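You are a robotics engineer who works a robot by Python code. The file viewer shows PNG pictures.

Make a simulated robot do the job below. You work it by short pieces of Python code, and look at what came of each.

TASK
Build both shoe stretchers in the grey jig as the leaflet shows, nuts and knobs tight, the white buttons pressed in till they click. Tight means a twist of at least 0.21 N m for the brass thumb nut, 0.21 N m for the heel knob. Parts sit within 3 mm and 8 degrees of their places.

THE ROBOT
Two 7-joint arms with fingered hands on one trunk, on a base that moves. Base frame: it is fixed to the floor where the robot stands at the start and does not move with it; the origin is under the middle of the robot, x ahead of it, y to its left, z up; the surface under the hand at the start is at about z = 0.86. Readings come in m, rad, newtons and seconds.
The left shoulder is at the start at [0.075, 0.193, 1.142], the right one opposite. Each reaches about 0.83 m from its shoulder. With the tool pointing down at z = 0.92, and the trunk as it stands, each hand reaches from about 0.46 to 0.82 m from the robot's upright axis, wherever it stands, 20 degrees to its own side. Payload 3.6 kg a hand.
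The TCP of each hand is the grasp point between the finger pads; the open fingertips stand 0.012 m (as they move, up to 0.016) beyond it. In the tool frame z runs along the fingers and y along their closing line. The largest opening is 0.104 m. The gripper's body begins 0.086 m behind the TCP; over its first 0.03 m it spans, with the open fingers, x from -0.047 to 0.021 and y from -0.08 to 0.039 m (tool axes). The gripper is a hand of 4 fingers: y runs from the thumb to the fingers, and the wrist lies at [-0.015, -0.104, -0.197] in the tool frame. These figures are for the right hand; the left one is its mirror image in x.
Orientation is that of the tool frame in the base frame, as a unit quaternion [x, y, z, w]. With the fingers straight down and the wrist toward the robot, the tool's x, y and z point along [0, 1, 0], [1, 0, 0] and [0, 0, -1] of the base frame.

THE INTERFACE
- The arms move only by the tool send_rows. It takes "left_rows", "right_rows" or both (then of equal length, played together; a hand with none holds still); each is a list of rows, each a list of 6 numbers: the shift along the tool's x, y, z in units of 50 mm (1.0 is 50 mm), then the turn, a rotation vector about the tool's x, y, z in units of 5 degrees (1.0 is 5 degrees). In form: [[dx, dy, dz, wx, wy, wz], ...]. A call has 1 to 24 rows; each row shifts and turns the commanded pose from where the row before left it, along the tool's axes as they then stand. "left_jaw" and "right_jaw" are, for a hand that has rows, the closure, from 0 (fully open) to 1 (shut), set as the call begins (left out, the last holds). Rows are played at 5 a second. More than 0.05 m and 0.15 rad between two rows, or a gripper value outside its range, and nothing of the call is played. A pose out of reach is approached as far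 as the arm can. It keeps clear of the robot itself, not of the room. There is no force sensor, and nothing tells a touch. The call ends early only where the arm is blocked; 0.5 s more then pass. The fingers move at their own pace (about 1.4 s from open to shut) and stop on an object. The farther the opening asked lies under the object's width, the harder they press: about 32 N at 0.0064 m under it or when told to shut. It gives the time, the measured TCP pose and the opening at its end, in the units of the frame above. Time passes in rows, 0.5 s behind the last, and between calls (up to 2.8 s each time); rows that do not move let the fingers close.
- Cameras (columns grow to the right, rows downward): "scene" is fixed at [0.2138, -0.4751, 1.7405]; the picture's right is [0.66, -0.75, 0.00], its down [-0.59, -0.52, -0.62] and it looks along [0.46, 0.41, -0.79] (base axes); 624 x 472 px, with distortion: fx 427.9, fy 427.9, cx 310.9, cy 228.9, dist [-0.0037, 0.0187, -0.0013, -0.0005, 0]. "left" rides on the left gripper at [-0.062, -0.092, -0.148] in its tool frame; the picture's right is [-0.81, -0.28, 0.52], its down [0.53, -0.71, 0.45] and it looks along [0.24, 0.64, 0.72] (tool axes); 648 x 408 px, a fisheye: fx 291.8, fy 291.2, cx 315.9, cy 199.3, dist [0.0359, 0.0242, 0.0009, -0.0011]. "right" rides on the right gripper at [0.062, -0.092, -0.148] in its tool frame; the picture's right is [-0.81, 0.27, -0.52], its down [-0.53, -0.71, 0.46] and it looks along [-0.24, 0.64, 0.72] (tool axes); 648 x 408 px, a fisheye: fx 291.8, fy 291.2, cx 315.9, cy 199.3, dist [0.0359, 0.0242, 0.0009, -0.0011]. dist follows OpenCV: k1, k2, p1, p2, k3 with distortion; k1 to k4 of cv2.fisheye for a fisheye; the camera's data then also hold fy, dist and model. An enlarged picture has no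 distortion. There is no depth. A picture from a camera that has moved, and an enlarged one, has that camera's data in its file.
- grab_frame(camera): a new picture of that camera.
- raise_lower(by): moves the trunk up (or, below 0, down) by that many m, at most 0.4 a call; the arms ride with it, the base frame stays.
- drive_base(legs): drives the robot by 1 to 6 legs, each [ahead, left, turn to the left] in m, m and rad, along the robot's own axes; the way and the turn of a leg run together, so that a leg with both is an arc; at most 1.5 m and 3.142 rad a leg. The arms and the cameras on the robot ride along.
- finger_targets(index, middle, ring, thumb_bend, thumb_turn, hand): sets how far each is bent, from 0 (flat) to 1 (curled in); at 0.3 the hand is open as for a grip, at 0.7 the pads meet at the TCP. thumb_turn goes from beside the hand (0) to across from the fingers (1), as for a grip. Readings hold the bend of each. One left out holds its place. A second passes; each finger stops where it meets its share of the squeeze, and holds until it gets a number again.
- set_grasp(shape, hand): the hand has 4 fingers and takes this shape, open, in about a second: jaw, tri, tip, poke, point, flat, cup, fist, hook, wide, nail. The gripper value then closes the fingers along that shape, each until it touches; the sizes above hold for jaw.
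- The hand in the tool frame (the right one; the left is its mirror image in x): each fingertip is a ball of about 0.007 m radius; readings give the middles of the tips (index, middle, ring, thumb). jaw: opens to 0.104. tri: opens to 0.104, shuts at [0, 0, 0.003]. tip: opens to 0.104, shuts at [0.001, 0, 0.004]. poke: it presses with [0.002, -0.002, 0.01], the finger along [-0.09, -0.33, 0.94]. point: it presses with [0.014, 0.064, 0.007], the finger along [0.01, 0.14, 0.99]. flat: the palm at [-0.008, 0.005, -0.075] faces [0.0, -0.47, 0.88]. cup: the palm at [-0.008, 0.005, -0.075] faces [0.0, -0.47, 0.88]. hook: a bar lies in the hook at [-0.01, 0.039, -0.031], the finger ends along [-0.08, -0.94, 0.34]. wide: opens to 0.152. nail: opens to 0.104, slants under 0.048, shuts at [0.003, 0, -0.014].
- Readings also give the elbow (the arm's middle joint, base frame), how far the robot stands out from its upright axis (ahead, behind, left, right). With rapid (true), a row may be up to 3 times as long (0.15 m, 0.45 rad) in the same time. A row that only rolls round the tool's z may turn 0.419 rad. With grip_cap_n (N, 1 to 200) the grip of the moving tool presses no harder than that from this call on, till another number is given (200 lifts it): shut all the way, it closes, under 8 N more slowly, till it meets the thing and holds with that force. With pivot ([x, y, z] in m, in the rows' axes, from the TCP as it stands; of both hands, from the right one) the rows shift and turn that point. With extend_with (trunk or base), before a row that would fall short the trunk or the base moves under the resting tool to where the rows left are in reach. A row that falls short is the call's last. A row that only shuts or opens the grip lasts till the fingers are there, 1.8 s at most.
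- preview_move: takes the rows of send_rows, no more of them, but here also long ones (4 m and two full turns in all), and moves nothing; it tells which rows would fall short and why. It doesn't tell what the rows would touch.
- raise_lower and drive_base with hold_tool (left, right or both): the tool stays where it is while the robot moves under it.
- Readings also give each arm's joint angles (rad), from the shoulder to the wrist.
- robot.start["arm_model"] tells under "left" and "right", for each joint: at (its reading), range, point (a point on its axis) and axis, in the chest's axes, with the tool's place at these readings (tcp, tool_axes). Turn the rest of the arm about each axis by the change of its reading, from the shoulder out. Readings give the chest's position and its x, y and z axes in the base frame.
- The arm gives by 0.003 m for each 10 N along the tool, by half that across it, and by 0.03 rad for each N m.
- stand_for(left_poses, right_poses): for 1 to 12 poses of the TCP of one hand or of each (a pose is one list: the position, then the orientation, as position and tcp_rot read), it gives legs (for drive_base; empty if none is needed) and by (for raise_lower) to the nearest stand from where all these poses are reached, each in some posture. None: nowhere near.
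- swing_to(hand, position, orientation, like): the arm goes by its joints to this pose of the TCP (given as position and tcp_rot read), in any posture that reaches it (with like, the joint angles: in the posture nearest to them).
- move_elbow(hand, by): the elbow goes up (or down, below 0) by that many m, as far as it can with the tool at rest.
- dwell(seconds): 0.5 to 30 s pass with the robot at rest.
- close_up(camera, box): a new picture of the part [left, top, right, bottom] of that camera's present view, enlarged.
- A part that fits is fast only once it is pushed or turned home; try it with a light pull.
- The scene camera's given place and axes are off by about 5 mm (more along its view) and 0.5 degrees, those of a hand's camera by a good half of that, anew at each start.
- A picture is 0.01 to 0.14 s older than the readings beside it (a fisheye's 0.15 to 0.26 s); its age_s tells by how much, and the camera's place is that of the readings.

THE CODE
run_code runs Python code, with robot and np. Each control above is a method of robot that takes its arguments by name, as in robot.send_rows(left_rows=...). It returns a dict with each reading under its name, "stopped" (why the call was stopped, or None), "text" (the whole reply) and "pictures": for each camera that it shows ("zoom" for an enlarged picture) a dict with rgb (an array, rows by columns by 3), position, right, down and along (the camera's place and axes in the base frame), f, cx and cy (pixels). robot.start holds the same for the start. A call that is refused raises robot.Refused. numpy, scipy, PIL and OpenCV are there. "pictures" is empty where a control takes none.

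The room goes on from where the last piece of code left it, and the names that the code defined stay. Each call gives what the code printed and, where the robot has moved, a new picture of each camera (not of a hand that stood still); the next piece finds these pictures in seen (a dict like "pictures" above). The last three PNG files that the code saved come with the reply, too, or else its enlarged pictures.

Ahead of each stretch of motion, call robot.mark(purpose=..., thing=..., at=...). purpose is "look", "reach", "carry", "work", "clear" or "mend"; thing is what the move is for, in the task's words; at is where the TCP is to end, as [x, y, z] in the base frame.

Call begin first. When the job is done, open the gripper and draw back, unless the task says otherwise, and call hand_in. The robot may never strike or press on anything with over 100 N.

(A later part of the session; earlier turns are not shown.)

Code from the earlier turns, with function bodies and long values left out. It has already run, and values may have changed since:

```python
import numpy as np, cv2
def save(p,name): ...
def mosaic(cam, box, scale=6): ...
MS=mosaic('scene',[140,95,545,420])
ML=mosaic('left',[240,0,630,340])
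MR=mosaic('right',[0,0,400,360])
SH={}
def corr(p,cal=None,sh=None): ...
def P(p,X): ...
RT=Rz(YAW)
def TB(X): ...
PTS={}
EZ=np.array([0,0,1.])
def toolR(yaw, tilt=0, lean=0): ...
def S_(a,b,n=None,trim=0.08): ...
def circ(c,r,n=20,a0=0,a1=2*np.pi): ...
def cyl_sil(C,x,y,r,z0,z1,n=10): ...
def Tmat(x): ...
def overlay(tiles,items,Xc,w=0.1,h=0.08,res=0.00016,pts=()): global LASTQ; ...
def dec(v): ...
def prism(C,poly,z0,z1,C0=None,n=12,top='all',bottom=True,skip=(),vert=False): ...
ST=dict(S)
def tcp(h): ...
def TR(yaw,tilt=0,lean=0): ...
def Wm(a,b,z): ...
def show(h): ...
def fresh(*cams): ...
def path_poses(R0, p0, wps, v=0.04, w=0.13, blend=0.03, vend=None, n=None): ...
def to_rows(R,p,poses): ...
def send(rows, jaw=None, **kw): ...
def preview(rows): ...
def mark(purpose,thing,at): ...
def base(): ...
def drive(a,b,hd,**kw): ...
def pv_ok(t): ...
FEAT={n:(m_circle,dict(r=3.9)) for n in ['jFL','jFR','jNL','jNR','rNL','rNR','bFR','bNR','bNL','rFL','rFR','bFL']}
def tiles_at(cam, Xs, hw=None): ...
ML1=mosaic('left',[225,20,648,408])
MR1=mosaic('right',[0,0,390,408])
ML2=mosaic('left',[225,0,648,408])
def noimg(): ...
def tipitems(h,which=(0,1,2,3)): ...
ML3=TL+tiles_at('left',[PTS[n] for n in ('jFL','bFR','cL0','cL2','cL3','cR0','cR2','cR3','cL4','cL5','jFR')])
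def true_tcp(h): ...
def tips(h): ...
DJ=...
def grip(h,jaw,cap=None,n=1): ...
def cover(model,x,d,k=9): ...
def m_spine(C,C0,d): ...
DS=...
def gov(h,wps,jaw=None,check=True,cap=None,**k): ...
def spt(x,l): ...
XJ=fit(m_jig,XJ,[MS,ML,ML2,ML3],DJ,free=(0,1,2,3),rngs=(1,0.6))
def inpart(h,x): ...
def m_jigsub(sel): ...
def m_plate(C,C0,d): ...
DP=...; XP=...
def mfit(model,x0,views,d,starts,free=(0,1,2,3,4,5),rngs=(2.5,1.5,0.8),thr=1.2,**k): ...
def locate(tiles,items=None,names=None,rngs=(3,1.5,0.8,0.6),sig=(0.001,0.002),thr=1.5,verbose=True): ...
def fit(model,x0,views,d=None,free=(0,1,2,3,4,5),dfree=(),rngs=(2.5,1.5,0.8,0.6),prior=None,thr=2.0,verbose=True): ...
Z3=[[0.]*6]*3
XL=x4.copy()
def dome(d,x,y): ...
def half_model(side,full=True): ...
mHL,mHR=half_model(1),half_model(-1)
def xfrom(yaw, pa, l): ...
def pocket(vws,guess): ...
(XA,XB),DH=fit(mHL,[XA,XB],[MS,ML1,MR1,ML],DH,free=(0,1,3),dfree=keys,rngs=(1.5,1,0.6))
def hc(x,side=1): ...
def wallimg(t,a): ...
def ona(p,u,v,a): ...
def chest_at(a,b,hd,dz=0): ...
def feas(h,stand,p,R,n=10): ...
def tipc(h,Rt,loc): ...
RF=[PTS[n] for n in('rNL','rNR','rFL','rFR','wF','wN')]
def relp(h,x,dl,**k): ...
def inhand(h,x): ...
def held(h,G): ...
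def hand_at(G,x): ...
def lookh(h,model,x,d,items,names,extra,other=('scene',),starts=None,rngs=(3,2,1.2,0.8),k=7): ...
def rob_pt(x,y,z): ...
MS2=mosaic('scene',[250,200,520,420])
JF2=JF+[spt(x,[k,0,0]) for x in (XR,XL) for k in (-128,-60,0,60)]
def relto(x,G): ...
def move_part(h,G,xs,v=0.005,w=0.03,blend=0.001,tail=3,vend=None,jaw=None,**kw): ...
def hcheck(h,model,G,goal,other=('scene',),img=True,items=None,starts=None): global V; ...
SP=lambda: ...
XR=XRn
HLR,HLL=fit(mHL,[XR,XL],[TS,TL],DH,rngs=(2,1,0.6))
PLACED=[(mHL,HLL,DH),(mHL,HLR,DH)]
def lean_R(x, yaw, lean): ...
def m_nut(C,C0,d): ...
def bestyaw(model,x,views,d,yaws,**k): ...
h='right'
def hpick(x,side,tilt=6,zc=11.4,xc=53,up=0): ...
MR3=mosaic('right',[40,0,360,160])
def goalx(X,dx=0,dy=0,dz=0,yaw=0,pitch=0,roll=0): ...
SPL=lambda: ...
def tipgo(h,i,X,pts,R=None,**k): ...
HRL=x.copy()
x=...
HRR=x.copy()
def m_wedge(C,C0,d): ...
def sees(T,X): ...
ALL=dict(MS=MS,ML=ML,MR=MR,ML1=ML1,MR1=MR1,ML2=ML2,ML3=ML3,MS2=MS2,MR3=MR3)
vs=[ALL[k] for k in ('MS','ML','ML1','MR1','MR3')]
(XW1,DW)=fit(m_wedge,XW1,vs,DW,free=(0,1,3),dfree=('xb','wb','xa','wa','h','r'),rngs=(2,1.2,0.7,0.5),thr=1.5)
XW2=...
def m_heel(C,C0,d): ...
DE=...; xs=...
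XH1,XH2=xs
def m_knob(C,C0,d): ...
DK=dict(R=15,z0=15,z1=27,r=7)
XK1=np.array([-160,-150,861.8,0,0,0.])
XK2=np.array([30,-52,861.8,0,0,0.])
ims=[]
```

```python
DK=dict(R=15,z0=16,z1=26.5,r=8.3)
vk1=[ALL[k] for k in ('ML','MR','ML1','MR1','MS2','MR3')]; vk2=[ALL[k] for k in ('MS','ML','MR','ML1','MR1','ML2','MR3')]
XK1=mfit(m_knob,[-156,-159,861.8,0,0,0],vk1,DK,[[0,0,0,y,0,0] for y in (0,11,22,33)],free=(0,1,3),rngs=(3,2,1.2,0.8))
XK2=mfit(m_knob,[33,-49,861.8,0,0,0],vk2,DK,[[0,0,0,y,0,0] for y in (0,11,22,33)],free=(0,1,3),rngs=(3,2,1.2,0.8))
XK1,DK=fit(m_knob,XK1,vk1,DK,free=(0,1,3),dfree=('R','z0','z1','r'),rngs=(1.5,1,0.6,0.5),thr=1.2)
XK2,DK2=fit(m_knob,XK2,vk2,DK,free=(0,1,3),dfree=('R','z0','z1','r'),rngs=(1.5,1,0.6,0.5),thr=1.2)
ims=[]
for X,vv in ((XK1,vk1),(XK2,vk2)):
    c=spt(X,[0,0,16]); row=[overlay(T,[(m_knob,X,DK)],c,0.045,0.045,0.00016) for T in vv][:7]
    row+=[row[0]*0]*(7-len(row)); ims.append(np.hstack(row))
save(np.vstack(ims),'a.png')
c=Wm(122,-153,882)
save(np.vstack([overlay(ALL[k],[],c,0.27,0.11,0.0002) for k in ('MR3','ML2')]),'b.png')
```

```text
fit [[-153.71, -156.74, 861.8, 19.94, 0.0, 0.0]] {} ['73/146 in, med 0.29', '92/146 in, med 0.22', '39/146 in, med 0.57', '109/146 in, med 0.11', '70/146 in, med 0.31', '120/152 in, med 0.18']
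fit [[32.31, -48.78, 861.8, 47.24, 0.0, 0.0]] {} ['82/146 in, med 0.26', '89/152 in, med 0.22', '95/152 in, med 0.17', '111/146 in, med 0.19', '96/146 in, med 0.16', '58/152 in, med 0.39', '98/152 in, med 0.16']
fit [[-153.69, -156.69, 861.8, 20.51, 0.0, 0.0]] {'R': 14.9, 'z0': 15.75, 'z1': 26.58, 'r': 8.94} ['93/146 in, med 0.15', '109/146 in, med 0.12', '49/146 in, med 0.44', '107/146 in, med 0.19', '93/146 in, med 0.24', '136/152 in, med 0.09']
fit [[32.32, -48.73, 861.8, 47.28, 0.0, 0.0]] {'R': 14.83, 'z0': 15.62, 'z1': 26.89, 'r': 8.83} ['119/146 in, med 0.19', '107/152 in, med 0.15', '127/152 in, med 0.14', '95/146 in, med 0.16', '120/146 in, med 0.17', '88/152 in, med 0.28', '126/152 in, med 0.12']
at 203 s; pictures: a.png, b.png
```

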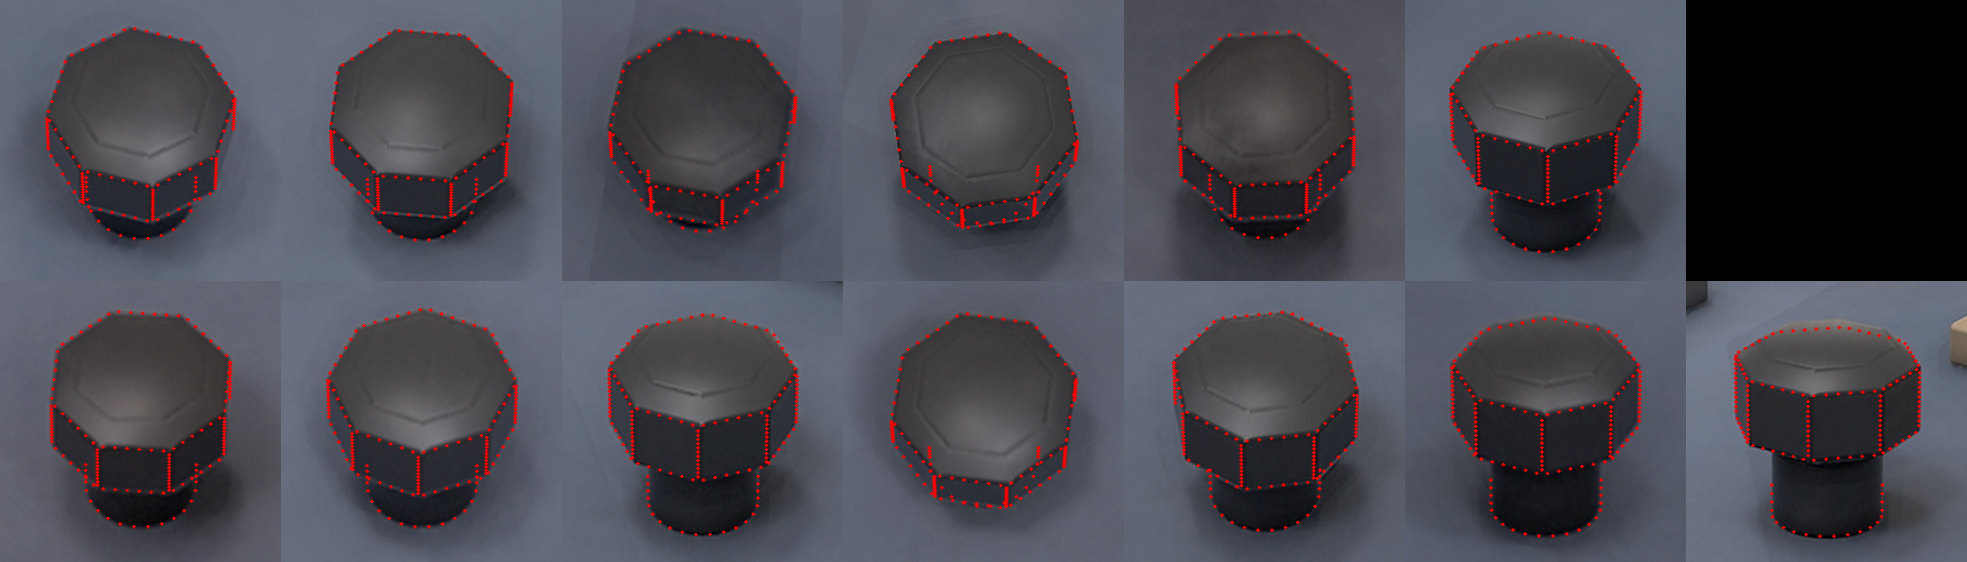

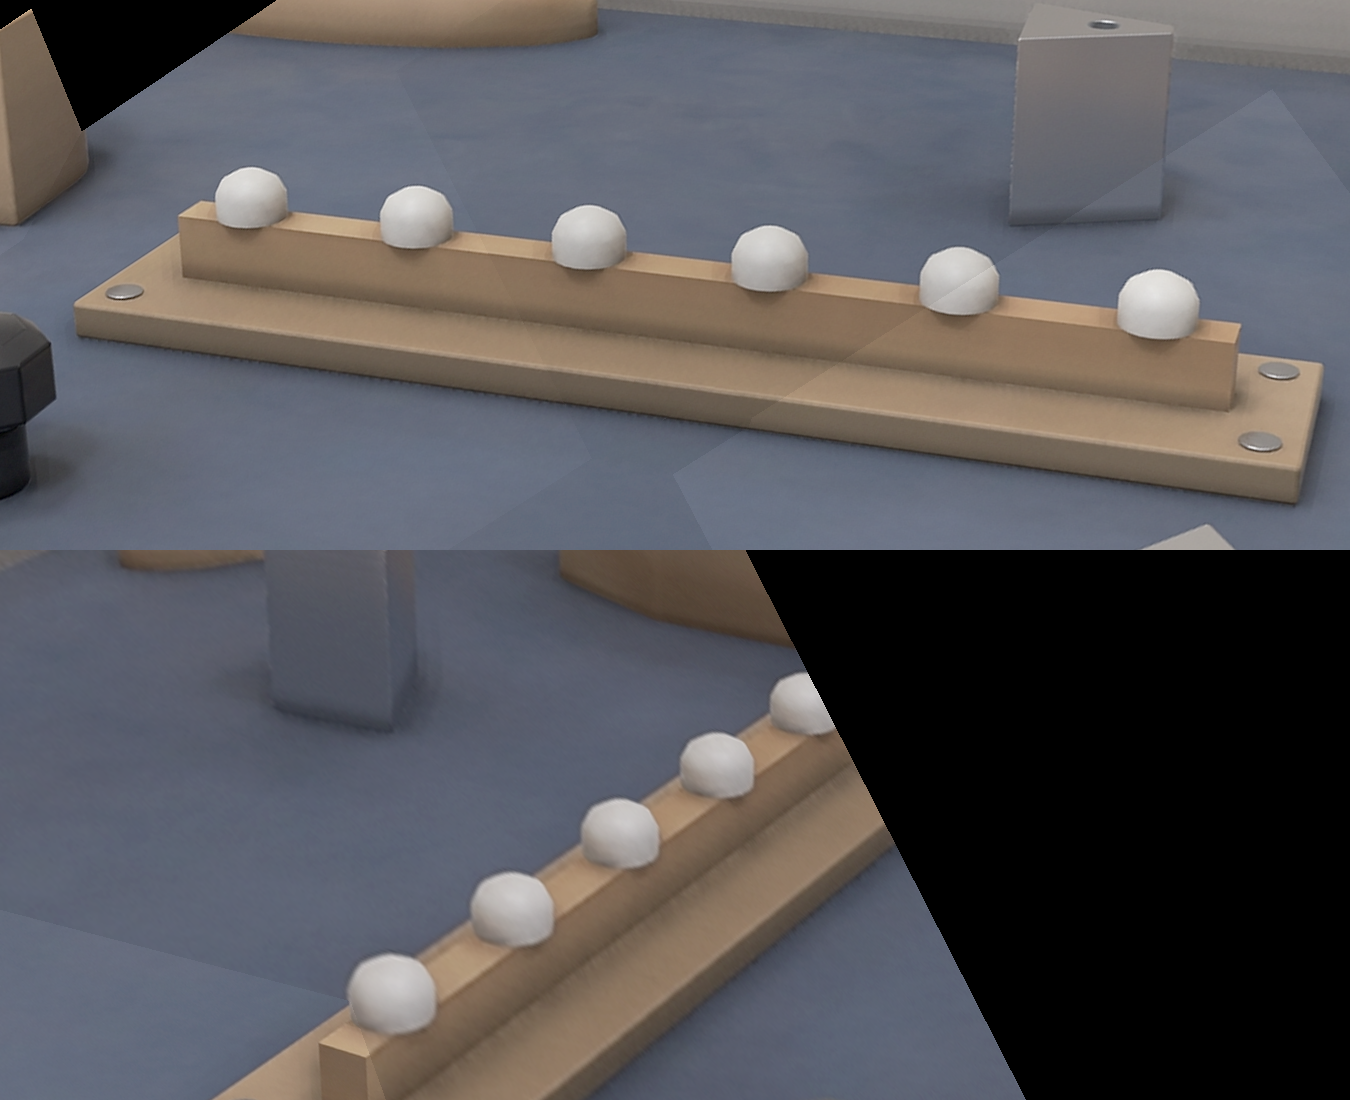

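```python
def wpick(x,zc=39.0,xc=-4.5,up=0):
    Rx,px=Tmat(x); R=Rx@toolR(0); return spt(x,[xc,0,zc+up])-R@np.array([0,0,0.0036]),R
for st in [(-400,-150,0),(-400,-220,0),(-400,-300,0),(-400,-250,15),(-440,-250,15),(-440,-330,20),(-400,-330,20),(-480,-200,0),(-480,-300,10),(-520,-250,0),(-520,-100,0),(-520,0,0),(-380,-150,-15)]:
    print(st,'R',feas('right',st,*wpick(XW1),n=5),'L',feas('left',st,*wpick(XW2),n=5),'R-far',feas('right',st,*wpick(XW2),n=5))
print(feas('right',base(),*wpick(XW2)))
noimg()
```

```text
(-400, -150, 0) R [ 2.23  0.95 -1.87  2.01  2.2  -1.13 -1.31] L [ 1.98 -0.02 -1.4   0.5   1.93 -1.22 -1.09] R-far [ 2.09 -0.15 -1.82  0.54  1.25 -1.8   2.14]
(-400, -220, 0) R [ 2.22  0.75 -1.85  1.99  2.17 -1.02 -1.16] L [ 1.97  0.2  -1.42  0.72  1.96 -1.23 -1.09] R-far None
(-400, -300, 0) R [ 2.21  0.51 -1.84  1.9   2.15 -0.93 -1.02] L [ 1.97  0.37 -1.43  0.79  2.01 -1.28 -1.18] R-far None
(-400, -250, 15) R [ 2.27  1.06 -1.92  2.18  2.08 -0.95 -1.01] L None R-far [ 2.1   0.02 -1.8   0.66  1.3  -1.9   2.34]
(-440, -250, 15) R [ 2.25  1.01 -1.89  2.02  2.15 -1.01 -1.13] L None R-far None
(-440, -330, 20) R [ 2.25  0.89 -1.9   1.99  2.11 -0.9  -0.96] L None R-far None
(-400, -330, 20) R [ 2.28  0.91 -1.93  2.15  2.02 -0.83 -0.82] L None R-far None
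(-480, -200, 0) R [ 2.18  0.67 -1.81  1.64  2.27 -1.19 -1.38] L None R-far None
(-480, -300, 10) R [ 2.19  0.68 -1.83  1.71  2.22 -1.04 -1.18] L None R-far None
(-520, -250, 0) R [ 2.14  0.46 -1.78  1.39  2.29 -1.23 -1.41] L None R-far None
(-520, -100, 0) R [ 2.17  0.78 -1.81  1.42  2.31 -1.4  -1.65] L None R-far None
(-520, 0, 0) R [ 2.17  0.91 -1.84  1.29  2.3  -1.56 -1.86] L None R-far None
(-380, -150, -15) R [ 2.19  0.59 -1.81  1.87  2.23 -1.15 -1.35] L [ 1.96  0.61 -1.46  1.23  1.87 -1.05 -0.73] R-far None
[ 2.2   0.55 -2.    0.91  1.25 -1.52  1.89]
at 203 s; pictures: z.png
```

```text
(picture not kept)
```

```python
for st in [tuple(base()),(-420,100,0),(-420,50,0),(-450,100,-10),(-420,150,-15)]:
    print(np.round(st),'N',feas('right',st,*wpick(XW1),n=6),'F',feas('right',st,*wpick(XW2),n=6),'\n   place',[feas('right',st,*wpick(goalx(X,dz=z)),n=4) for X in (XR,XL) for z in (8,65)])
R,p=true_tcp(h)
for X in (XW1,XW2):
    pg,Rg=wpick(X); ph,_=wpick(X,up=25)
    mid=TR(100 if X is XW1 else 0)
    rows=to_rows(R,p,path_poses(R,p,[(p+EZ*0.04,None),((p+ph)/2+EZ*0.04,mid),(ph,Rg),(pg,Rg)],v=0.04,w=0.13))
    print(len(rows),preview({h:rows}))
noimg()
```

```text
[-412.  165.   -0.] N [ 2.26  1.35 -1.9   1.38  2.18 -1.75 -2.13] F [ 2.2   0.55 -2.    0.91  1.25 -1.52  1.89] 
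   place [None, None, array([ 2.28,  0.13, -1.75,  2.33,  1.08, -1.72,  2.21]), array([ 2.55,  0.14, -1.72,  2.32,  1.32, -1.57,  2.19])]
[-420  100    0] N [ 2.25  1.31 -1.89  1.56  2.22 -1.64 -1.95] F [ 2.18  0.43 -1.96  0.89  1.25 -1.59  1.97] 
   place [None, None, array([ 2.25, -0.05, -1.72,  2.1 ,  1.09, -1.72,  2.16]), array([ 2.51, -0.04, -1.69,  2.09,  1.32, -1.6 ,  2.14])]
[-420   50    0] N [ 2.25  1.28 -1.89  1.69  2.23 -1.54 -1.82] F [ 2.17  0.34 -1.93  0.88  1.26 -1.65  2.03] 
   place [array([ 2.3 ,  0.2 , -1.77,  2.37,  1.06, -1.69,  2.18]), array([ 2.56,  0.21, -1.74,  2.36,  1.3 , -1.55,  2.16]), array([ 2.24, -0.2 , -1.7 ,  1.92,  1.1 , -1.71,  2.12]), array([ 2.5 , -0.19, -1.67,  1.91,  1.32, -1.6 ,  2.11])]
[-450  100  -10] N [ 2.17  0.92 -1.84  1.27  2.26 -1.67 -2.02] F None 
   place [array([ 2.32,  0.24, -1.8 ,  2.29,  1.  , -1.51,  1.95]), array([ 2.57,  0.25, -1.79,  2.28,  1.23, -1.39,  1.93]), array([ 2.27, -0.19, -1.72,  1.91,  1.07, -1.58,  1.97]), array([ 2.51, -0.18, -1.69,  1.9 ,  1.29, -1.47,  1.96])]
[-420  150  -15] N [ 2.17  0.88 -1.84  1.18  2.24 -1.74 -2.13] F None 
   place [array([ 2.34,  0.32, -1.82,  2.43,  0.96, -1.48,  1.93]), array([ 2.6 ,  0.33, -1.8 ,  2.42,  1.2 , -1.35,  1.91]), array([ 2.26, -0.14, -1.71,  2.1 ,  1.04, -1.62,  2.01]), array([ 2.52, -0.12, -1.66,  2.09,  1.27, -1.49,  2.  ])]
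12 every row is in reach
right fingertips at the last pose, as now bent (base frame): [[0.627, -0.229, 0.9], [0.644, -0.224, 0.9], [0.671, -0.254, 0.96], [0.656, -0.286, 0.902]]
27 every row is in reach
right fingertips at the last pose, as now bent (base frame): [[0.924, -0.3, 0.901], [0.906, -0.297, 0.901], [0.897, -0.256, 0.961], [0.927, -0.236, 0.902]]
at 203 s; pictures: scene, z.png
```

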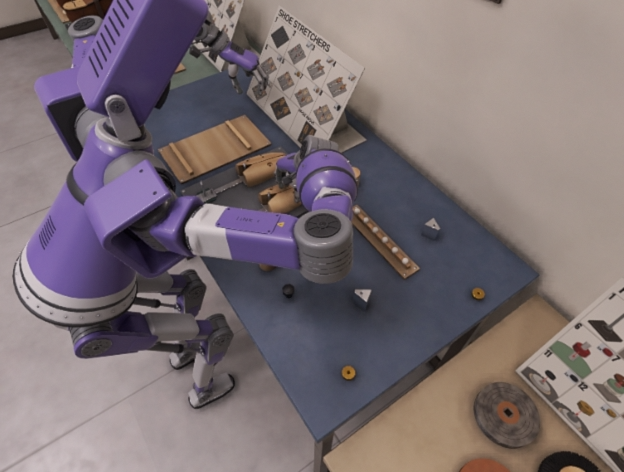

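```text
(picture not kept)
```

```python
pg,Rg=wpick(XW2,xc=-4.1); ph,_=wpick(XW2,xc=-4.1,up=27)
R,p=true_tcp(h)
wp=[(p+EZ*0.035,TR(80)),(Wm(110,-70,975),TR(0)),(ph+EZ*0.02+RT@np.array([-0.012,0.012,0]),TR(-77)),(ph,Rg)]
rows=to_rows(R,p,path_poses(R,p,wp,v=0.04,w=0.145,blend=0.03,vend=0.008))+Z3
t=preview({h:rows}); print(len(rows),t)
if pv_ok(t):
    mark('reach','steel wedge',pg)
    send({h:rows}); fresh(h); show(h)
    x,V=lookh(h,m_wedge,XW2,DW,[],['rNL','rNR','rFR','rFL','wN','wF'],RF,other=('scene',))
    print(relto(x,XW2),inpart(h,x))
    save(np.hstack([overlay(v,[(m_wedge,x,DW)]+tipitems(h,(0,1,3)),spt(x,[0,0,35]),0.1,0.1,0.0002) for v in V]),'a.png')
```

```text
27 every row is in reach
right fingertips at the last pose, as now bent (base frame): [[0.924, -0.3, 0.928], [0.906, -0.297, 0.928], [0.897, -0.257, 0.988], [0.926, -0.237, 0.929]]
right tcp [ 241.2 -215.1  932. ] yaw,tilt,side [-85.81   0.45   0.15] w 0.0476 bend [0.51, 0.51, 0.95, 0.51, 1.0] q [2.267, 0.553, -2.019, 0.927, 1.274, -1.555, 1.878] t 209.2
locate r44 [-1.5 -1.  -0.1 -0.2 -1.   1.4] 23/29 in true tcp [ 243.3 -212.9  930.2]
fit [[246.15, -215.36, 860.6, -83.23, 0.65, 1.74]] {} ['55/114 in, med 0.28', '77/118 in, med 0.23']
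[-1.29  2.3  -1.2   2.37  0.65  1.74] [[ 27.6   7.   65.8]
 [ 27.  -10.7  65.7]
 [-13.1 -24.2 126.4]
 [-35.2   0.4  66.1]]
at 209 s; pictures: scene, right, a.png
```

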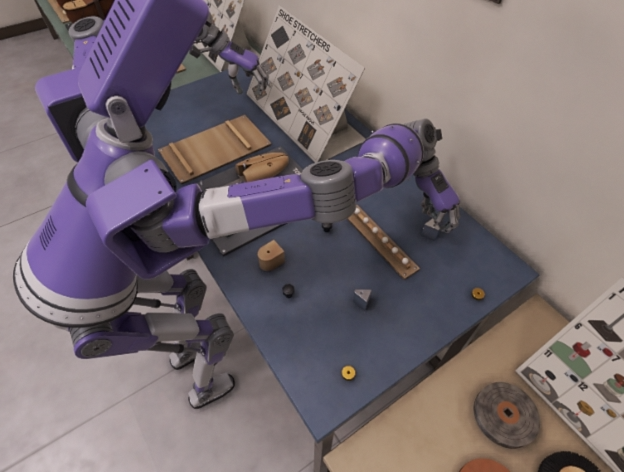

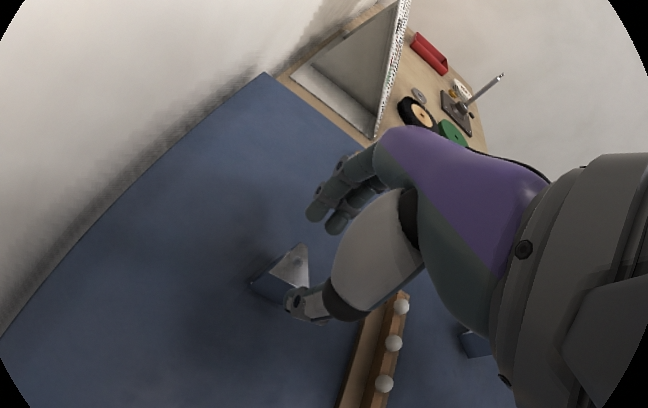

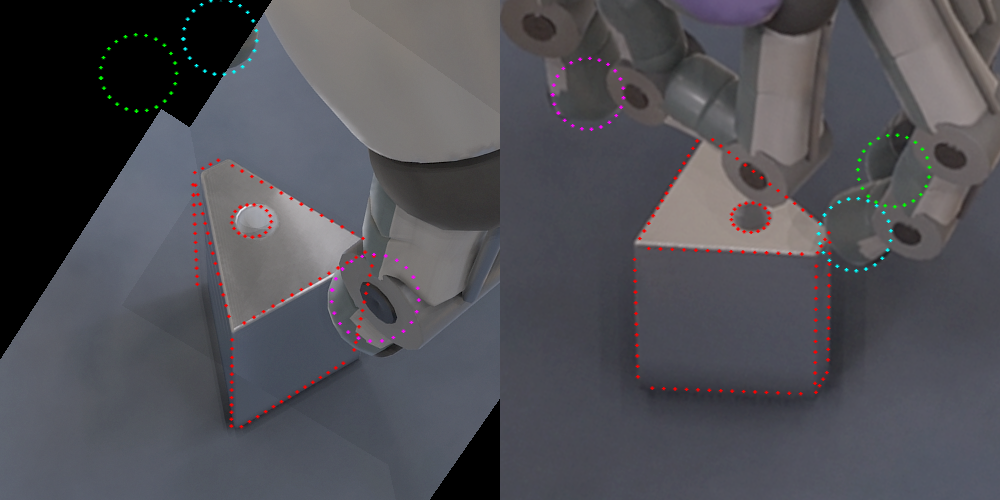

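```python
def relocate(h,T,model,X,d,others=(),names=(),starts=None,prior=(3,3,3,1.5,0.7,0.7),rngs=(3,2,1.2,0.7)):
    # fit the part in the hand's view, move the camera so that the part comes to lie at X, then refine
    starts=starts or [np.zeros(6)]+[np.r_[np.eye(3)[k]*s,0,0,0] for k in range(3) for s in (-2,2)]
    y=mfit(model,X,[T],d,starts,rngs=rngs,thr=1.2,prior=list(prior)); shot=T[0]['shot']
    c=np.array([0,0,15.]); dv=spt(X,c)-spt(y,c); s0=SH.get(shot,np.zeros(6)).copy(); p0=corr(T[0])['position']
    J=np.array([(corr(T[0],sh=s0+np.eye(6)[k]*1e-3)['position']-p0)/1e-3 for k in range(3)]).T
    s0[:3]+=np.linalg.solve(J,dv); SH[shot]=s0
    locate(T,[(model,X,d)]+list(others),list(names),rngs=(1.5,1.0,0.6),sig=(0.002,0.002),thr=1.2); return y
T=tiles_at(h,list(cover(m_wedge,XW2,DW,4))+RF+list(tips(h)))
y=relocate(h,T,m_wedge,XW2,DW,names=['rNL','rNR','rFR','rFL']); print(relto(y,XW2)); print(inpart(h,XW2))
save(np.hstack([overlay(v,[(m_wedge,XW2,DW)]+tipitems(h,(0,1,3)),spt(x,[0,0,45]),0.1,0.1,0.00016) for v in (T,V[1])]),'a.png')
```

```text
fit [[243.98, -215.73, 859.16, -85.81, 0.82, 0.44]] {} ['94/114 in, med 0.03']
locate r44 [-0.6 -2.1 -0.2  2.   0.3 -1.6] 101/121 in true tcp [ 243.2 -214.2  931.5]
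[-1.09  0.11 -2.64 -0.21  0.82  0.44]
[[ 28.1   8.3  65.9]
 [ 28.3  -9.4  65.3]
 [-10.5 -26.2 125.9]
 [-34.3  -1.   66.6]]
at 209 s; pictures: a.png
```

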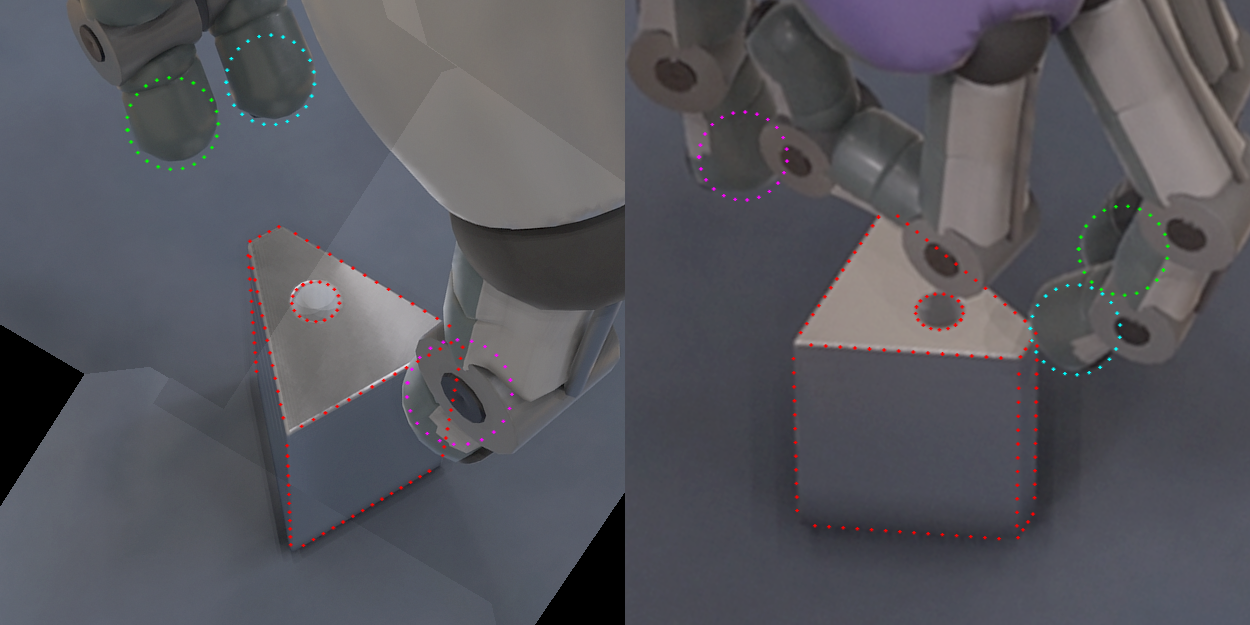

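```python
relp(h,XW2,[-1,0.6,-27.7],v=0.010,hold=1)
grip(h,1.0,cap=16)
T=tiles_at(h,list(cover(m_wedge,XW2,DW,4))+RF+list(tips(h)))
locate(T,[],['rNL','rNR','rFR','rFL'])
x=mfit(m_wedge,XW2,[T],DW,[np.r_[0,dx,dz,0,0,0] for dx in (-4,-2,0,2,4) for dz in (-2,0)],prior=[3,3,2,2,1,1],rngs=(3,2,1.2,0.7)); print(relto(x,XW2),inpart(h,x))
fresh('scene'); Ts=tiles_at('scene',list(cover(m_wedge,XW2,DW,4)))
save(np.hstack([overlay(v,[(m_wedge,x,DW)]+tipitems(h,(0,1,3)),spt(x,[0,0,35]),0.1,0.1,0.00016) for v in (T,Ts)]),'a.png')
```

```text
right tcp [ 243.  -213.6  904.1] yaw,tilt,side [-85.81   0.45   0.15] w 0.0476 bend [0.51, 0.51, 0.95, 0.51, 1.0] q [2.213, 0.543, -2.014, 0.909, 1.257, -1.52, 1.901] t 210.5
right tcp [ 243.  -213.6  903.9] yaw,tilt,side [-85.81   0.45   0.15] w 0.0228 bend [0.62, 0.63, 0.99, 0.6, 1.0] q [2.213, 0.543, -2.014, 0.909, 1.257, -1.52, 1.901] t 212.2
[[0.0083, 0.0167, 0.0044], [-0.0104, 0.0161, 0.003], [-0.025, -0.0074, -0.0618], [0.0007, -0.0185, 0.0024]]
locate r46 [-0.3  0.5 -0.1 -0.6 -0.3  0.4] 13/19 in true tcp [ 242.8 -212.2  904.7]
fit [[243.09, -215.33, 861.97, -87.09, 0.94, 0.54]] {} ['79/114 in, med 0.08']
[-1.57 -0.75  0.17 -1.49  0.94  0.54] [[ 12.8   9.   38.6]
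 [ 12.5  -9.7  40.1]
 [-12.1 -24.7 104.4]
 [-22.3   0.6  39.8]]
at 212 s; pictures: scene, right, a.png
```

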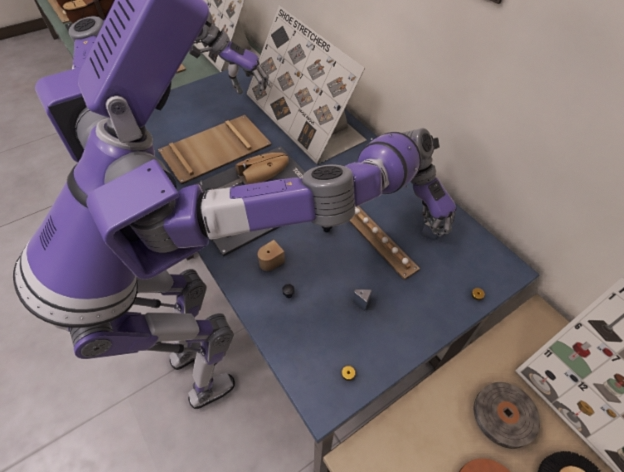

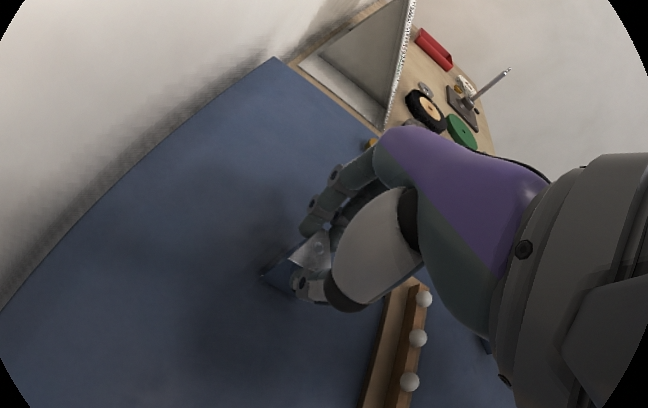

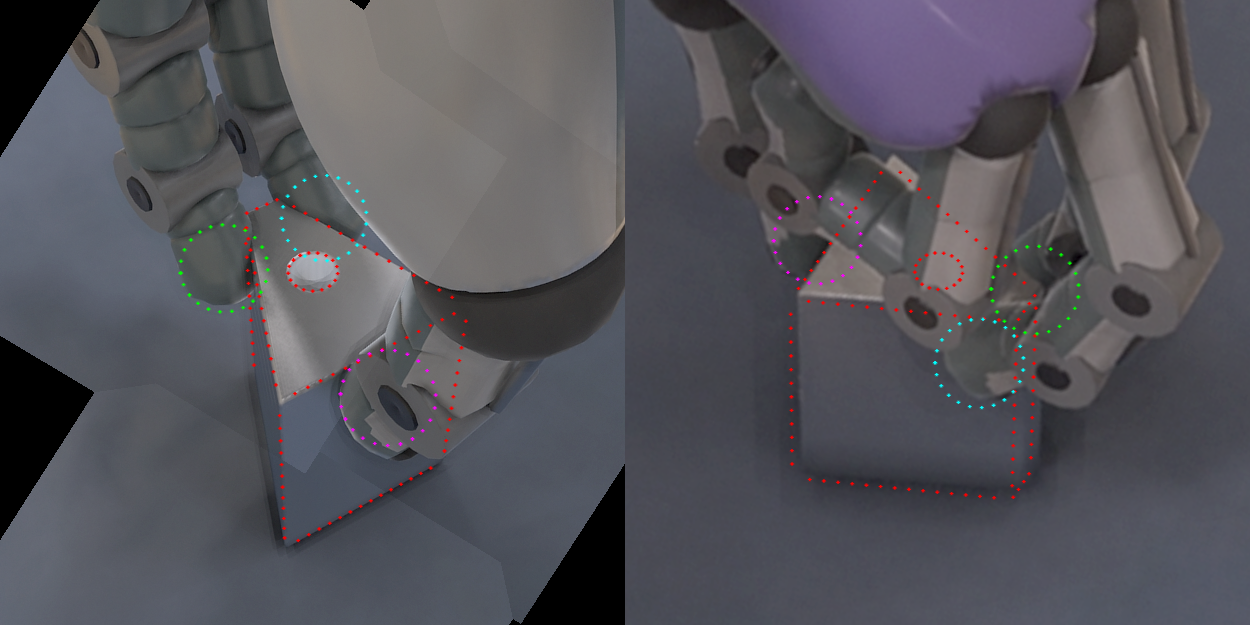

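```python
G=inhand(h,x); R,p=true_tcp(h)
mark('carry','steel wedge',hand_at(G,goalx(XL,dz=8))[0])
gov(h,[(p+EZ*0.04,None),(Wm(190,-130,985),TR(-55))],v=0.025,w=0.1,blend=0.03)
print(ST['right_fingertips'])
drive(-535,130,0); fresh('right','left','scene'); show(h)
def pcheck(h,model,d,G,goal,other=('scene','left'),starts=None,c=(0,0,25),w=0.1,hh=0.12,res=0.00022,prior=None,extra=None):
    global V
    x0=held(h,G); fresh(h,*other); pts=list(cover(model,x0,d,4))+[spt(goal,[0,0,50])]; V=[]
    for cam in (h,)+tuple(other):
        T=tiles_at(cam,pts+([] if cam=='scene' else list(JF2 if extra is None else extra)))
        if T and cam!='scene': locate(T,SP(),[n for n in FEAT if n[0] in 'jr'],rngs=(4,2.5,1.5,0.8,0.6))
        if T: V.append(T)
    x0=held(h,G)
    x=mfit(model,x0,V,d,starts or [np.zeros(6)],rngs=(2.5,1.5,1,0.7),thr=1.3,prior=prior or [3,3,3,3,3,3])
    print('rel',relto(x,goal),'in-hand change',relto(x,x0),ST[h+'_fingertips'])
    save(np.hstack([overlay(v,[(model,x,d)],spt(x,c),w,hh,res) for v in V]),'a.png'); return x
x=pcheck(h,m_wedge,DW,G,XL,other=('scene',),starts=[np.r_[0,0,dz,0,0,0] for dz in (0,-2,-4)])
```

```text
right tcp [ 189.8 -131.6  985.8] yaw,tilt,side [-55.09   0.05  -0.36] w 0.0219 bend [0.62, 0.64, 1.0, 0.6, 1.0] q [2.478, 0.768, -2.007, 1.599, 1.203, -1.527, 1.778] t 214.4
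[[0.0083, 0.0167, 0.0044], [-0.0104, 0.0161, 0.003], [-0.0251, -0.0047, -0.0661], [0.0007, -0.0185, 0.0024]]
base [-539.4  128.     0.3] chest [0.3053, 0.2436, 1.1531]
right tcp [  65.5 -167.3  985.5] yaw,tilt,side [-55.32   0.07  -0.25] w 0.0219 bend [0.62, 0.64, 1.0, 0.6, 1.0] q [2.478, 0.768, -2.005, 1.597, 1.204, -1.527, 1.778] t 216.0
locate r48 [-1.  -2.5  0.8  2.  -2.1  0.4] 115/136 in true tcp [  68.3 -167.   984. ]
fit [[69.58, -169.47, 941.56, -55.34, 0.59, -0.23]] {} ['74/114 in, med 0.09', '50/114 in, med 0.26']
rel [ 125.32 -392.06   62.88  -55.4     0.59   -0.23] in-hand change [-0.19 -0.12  0.31  1.14 -0.58 -0.37] [[0.0083, 0.0167, 0.0044], [-0.0104, 0.0161, 0.003], [-0.0251, -0.0047, -0.0661], [0.0007, -0.0185, 0.0024]]
at 216 s; pictures: scene, right, left, a.png
```

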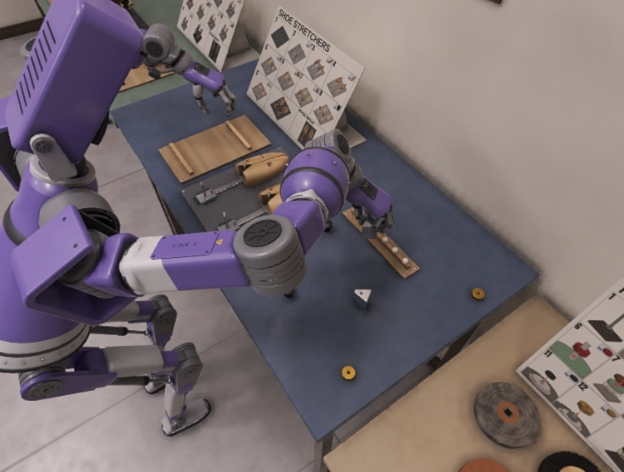

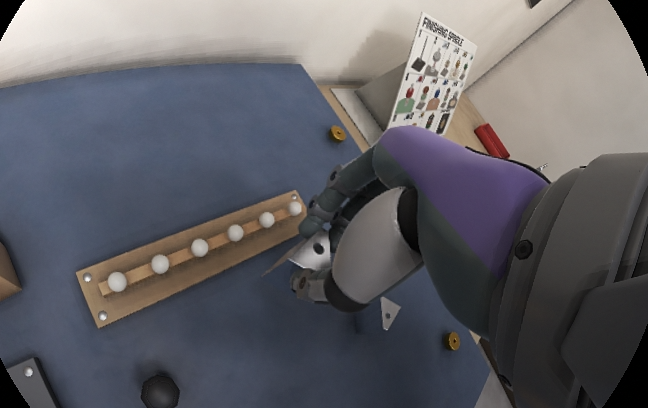

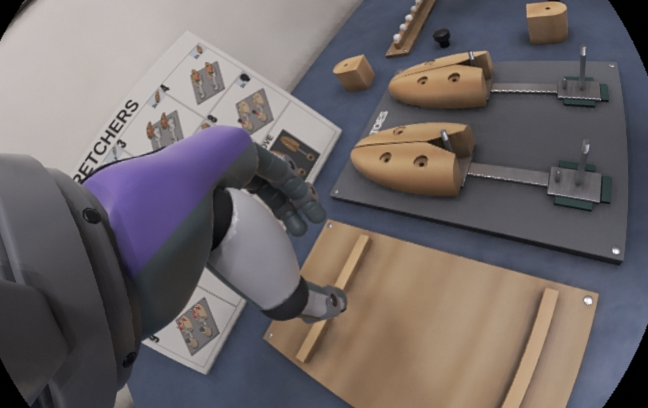

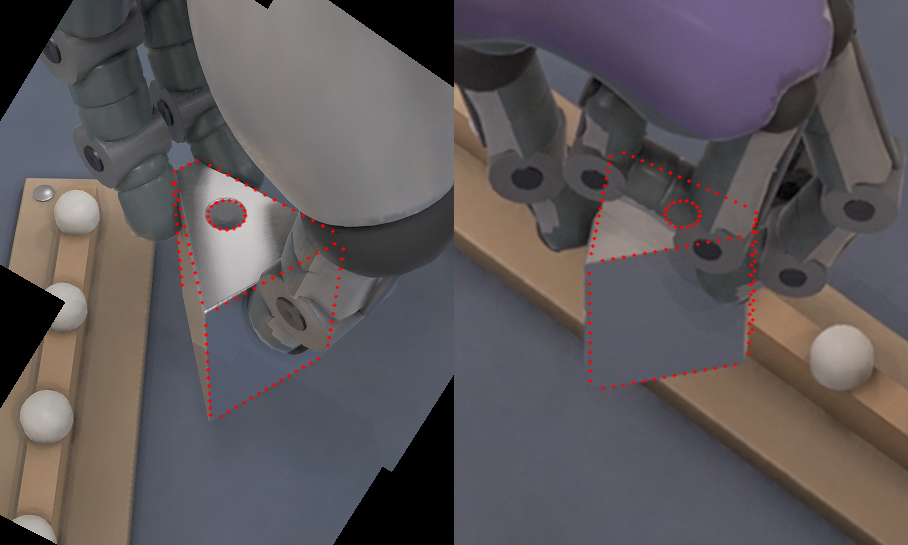

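```python
MR4=mosaic('right',[70,170,330,340]); ALL['MR4']=MR4
G=inhand(h,x)
fresh('left','scene')
TL=tiles_at('left',JF2+[spt(X,[a,b,20]) for X in (XL,XR) for a in (-140,-100,-10,30,80,130) for b in (-30,30)])
locate(TL,[(m_plate,XP,DP),(m_jigsub(('R3','R5','R1','L1','L5','L4')),XJ,DJ)],[n for n in FEAT if n[0] in 'jr'])
TS=tiles_at('scene',[spt(X,[a,b,20]) for X in (XL,XR) for a in (-140,-100,-10,30,80,130) for b in (-30,30)])
for X in (XL,XR): print(relto(fit(m_spine,X,[TL,TS],DS,free=(0,1,3),rngs=(1.2,0.8,0.5),thr=1.5),X))
for m,X,X0 in ((mHL,HLL,XL),(mHR,HRL,XL),(mHL,HLR,XR),(mHR,HRR,XR)):
    y=fit(m,goalx(X),[TL,TS],DH,free=(0,1,3),rngs=(1.5,0.8,0.5),thr=1.5); print(relto(X,X0),'->',relto(y,X0))
R,p=true_tcp(h); w3=goalx(XL,dz=62); w2=goalx(XL,dx=5,dy=-40,dz=72,yaw=-5)
rows=to_rows(R,p,path_poses(R,p,[hand_at(G,w2),hand_at(G,w3)],v=0.035,w=0.1,blend=0.02,vend=0.005))+Z3
t=preview({h:rows}); print(len(rows),t)
if pv_ok(t):
    send({h:rows}); fresh(h); show(h)
    x=pcheck(h,m_wedge,DW,G,XL,c=(0,0,10))
```

```text
locate l74 [ 0.7  1.5 -0.6  0.6  0.1 -3.5] 89/224 in true tcp [-45.8 383.4 999.9]
fit [[-56.15, 222.29, 878.68, -0.03, 0.0, 0.0]] {} ['60/327 in, med 0.27', '105/327 in, med 0.30']
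[ 0.02 -0.16  0.   -0.09  0.    0.  ]
fit [[-56.37, 89.66, 878.68, 0.08, 0.0, 0.0]] {} ['26/327 in, med 1.01', '127/327 in, med 0.21']
[-0.09 -0.12  0.   -0.16  0.    0.  ]
fit [[-55.61, 221.71, 878.81, 0.66, 0.04, -0.17]] {} ['43/208 in, med 0.29', '135/178 in, med 0.06']
[ 0.62 -1.08  0.13  0.82  0.04 -0.17] -> [ 0.56 -0.75  0.13  0.6   0.04 -0.17]
fit [[-56.76, 222.95, 879.01, -0.23, 0.18, 0.38]] {} ['39/158 in, med 0.23', '170/179 in, med 0.07']
[-0.68  0.35  0.33 -0.22  0.18  0.38] -> [-0.59  0.5   0.33 -0.29  0.18  0.38]
fit [[-57.07, 89.82, 879.09, 0.58, 0.09, 0.35]] {} ['47/178 in, med 0.43', '84/178 in, med 0.13']
[-0.46  1.4   0.41 -0.44  0.09  0.35] -> [-0.79  0.04  0.41  0.34  0.09  0.35]
fit [[-56.55, 90.07, 878.78, 1.08, 0.06, 0.45]] {} ['9/158 in, med 1.32', '62/176 in, med 0.12']
[-0.24 -0.15  0.11  0.53  0.06  0.45] -> [-0.26  0.29  0.11  0.84  0.06  0.45]
18 every row is in reach
right fingertips at the last pose, as now bent (base frame): [[0.755, 0.235, 0.98], [0.749, 0.217, 0.981], [0.725, 0.208, 1.05], [0.718, 0.236, 0.982]]
right tcp [-61.1 222.1 983.9] yaw,tilt,side [0.27 0.53 0.31] w 0.0221 bend [0.62, 0.64, 1.0, 0.6, 1.0] q [2.45, 0.131, -1.778, 1.874, 1.204, -1.428, 1.803] t 219.7
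locate r49 [-0.  -1.1  0.3  2.4  0.3 -2. ] 557/762 in true tcp [-61.7 222.4 984.7]
locate l75 [ 1.6  0.9  1.2 -1.1 -1.9  0.8] 830/1203 in true tcp [-44.5 382.4 998.2]
fit [[-58.47, 222.69, 942.32, -0.09, 0.45, 0.85]] {} ['84/114 in, med 0.10', '13/128 in, med 0.60', '99/128 in, med 0.05']
rel [-2.3   0.23 63.64 -0.16  0.45  0.85] in-hand change [ 0.05  0.41  0.01 -0.25  0.41  0.64] [[0.0083, 0.0167, 0.0044], [-0.0104, 0.0161, 0.003], [-0.0251, -0.0047, -0.0661], [0.0007, -0.0185, 0.0024]]
at 220 s; pictures: scene, right, a.png
```

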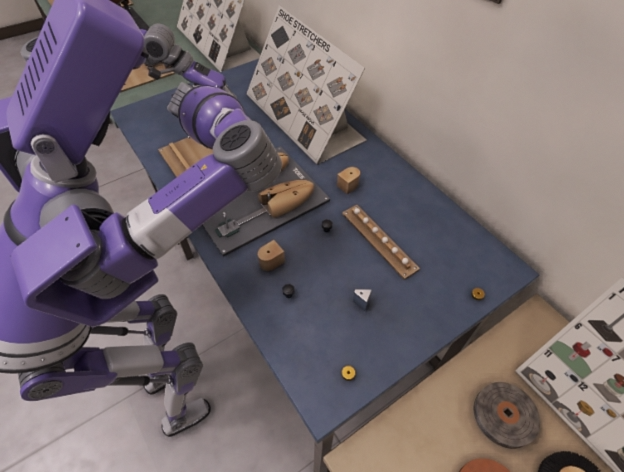

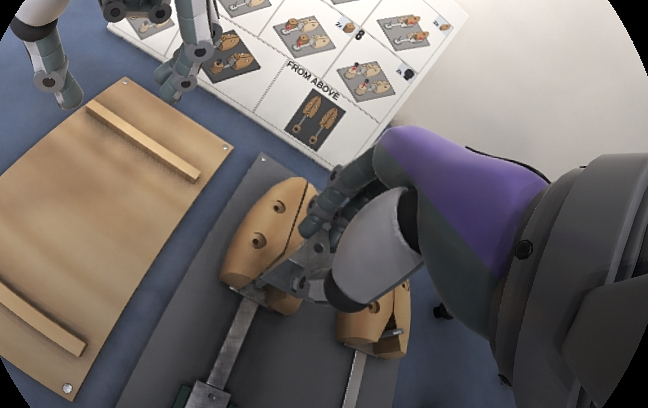

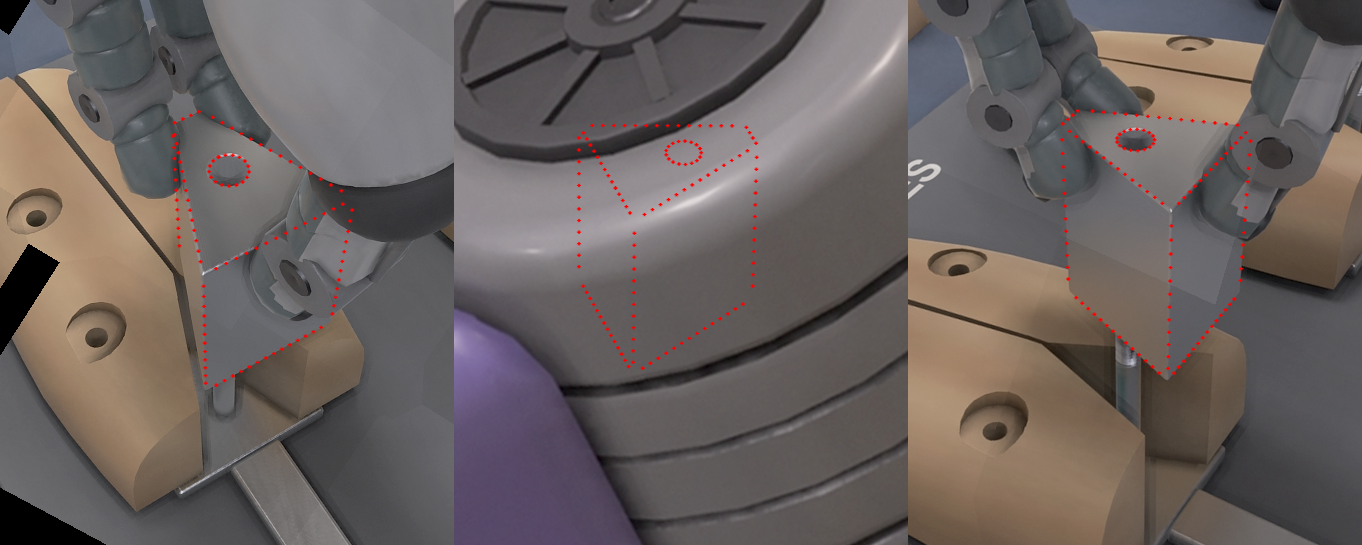

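```python
VV=[V[0],V[2]]
def refit_all(VV,which=(0,1,2,3)):
    global HLL,HRL,HLR,HRR,PLACED
    Hs=[HLL,HRL,HLR,HRR]
    for i,(m,X0) in enumerate(((mHL,XL),(mHR,XL),(mHL,XR),(mHR,XR))):
        if i in which:
            y=fit(m,Hs[i],VV,DH,free=(0,1,3),rngs=(1.5,0.8,0.5),thr=1.5); print(relto(Hs[i],X0),'->',relto(y,X0)); Hs[i]=y
    HLL,HRL,HLR,HRR=Hs; PLACED[:]=[(mHL,HLL,DH),(mHR,HRL,DH),(mHL,HLR,DH),(mHR,HRR,DH)]+PLACED[4:]
refit_all(VV)
for X in (XL,XR): print(relto(fit(m_spine,X,VV,DS,free=(0,1,3),rngs=(1.2,0.8,0.5),thr=1.5),X))
def notchgap(xw,Hl,Hr):
    out=[]
    for Hh,s in ((Hl,1),(Hr,-1)):
        R,p=Tmat(Hh)
        for xx in (-13.5,15.5):
            q=(spt(xw,[xx,s*np.interp(xx,[DW['xb'],DW['xa']],[DW['wb'],DW['wa']]),0])-p)@R*1000
            out.append(np.interp(q[0],[DH['xr']-10,DH['xn']],[DH['yr']+3.96,DH['g']])-s*q[1])
    return np.round(out,2)
print(notchgap(XL,HLL,HRL),notchgap(XR,HLR,HRR))
G=inhand(h,x)
move_part(h,G,[goalx(XL,dx=-0.3,dz=60),goalx(XL,dx=-0.3,dz=53),goalx(XL,dx=-0.7,dz=43.5)],v=0.004)
x=pcheck(h,m_wedge,DW,G,XL,c=(0,0,10),other=('left',)); print(notchgap(x,HLL,HRL))
```

```text
fit [[-55.62, 221.52, 878.81, 0.8, 0.04, -0.17]] {} ['174/178 in, med 0.08', '193/208 in, med 0.05']
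[ 0.62 -1.08  0.13  0.82  0.04 -0.17] -> [ 0.55 -0.93  0.13  0.74  0.04 -0.17]
fit [[-56.78, 222.81, 879.01, -0.24, 0.18, 0.38]] {} ['89/176 in, med 0.04', '106/158 in, med 0.05']
[-0.68  0.35  0.33 -0.22  0.18  0.38] -> [-0.61  0.36  0.33 -0.3   0.18  0.38]
fit [[-57.34, 90.44, 879.09, -0.05, 0.09, 0.35]] {} ['102/208 in, med 0.06', '108/178 in, med 0.08']
[-0.46  1.4   0.41 -0.44  0.09  0.35] -> [-1.05  0.66  0.41 -0.29  0.09  0.35]
fit [[-56.49, 89.58, 878.78, 0.78, 0.06, 0.45]] {} ['83/158 in, med 0.04', '101/158 in, med 0.06']
[-0.24 -0.15  0.11  0.53  0.06  0.45] -> [-0.21 -0.2   0.11  0.54  0.06  0.45]
fit [[-56.17, 222.39, 878.68, 0.0, 0.0, 0.0]] {} ['111/315 in, med 0.10', '108/327 in, med 0.16']
[ 0.   -0.06  0.   -0.06  0.    0.  ]
fit [[-56.4, 90.42, 878.68, 0.32, 0.0, 0.0]] {} ['41/315 in, med 0.23', '91/327 in, med 0.36']
[-0.12  0.64  0.    0.08  0.    0.  ]
[0.06 0.31 0.33 0.33] [1.37 1.02 1.33 0.84]
right tcp [-59.7 223.  966. ] yaw,tilt,side [ 0.18  1.19 -0.34] w 0.0221 bend [0.62, 0.64, 1.0, 0.6, 1.0] q [2.423, 0.108, -1.822, 1.868, 1.164, -1.414, 1.829] t 221.8
locate r50 [ 0.1 -1.   0.2  3.2 -1.6 -1.6] 636/779 in true tcp [-59.3 223.6 966.6]
locate l76 [ 1.4  1.2  1.4 -1.  -1.4  0.4] 913/1260 in true tcp [-44.6 382.6 998.1]
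fit [[-55.78, 223.03, 924.58, -0.11, 0.19, -0.41]] {} ['82/114 in, med 0.10', '105/128 in, med 0.06']
rel [ 0.39  0.58 45.91 -0.17  0.19 -0.41] in-hand change [-0.06 -0.34  0.33  0.08  0.25 -0.47] [[0.0083, 0.0167, 0.0044], [-0.0104, 0.0161, 0.003], [-0.0251, -0.0047, -0.0661], [0.0007, -0.0185, 0.0024]]
[-0.59 -0.24  1.19  1.08]
at 222 s; pictures: scene, right, a.png
```

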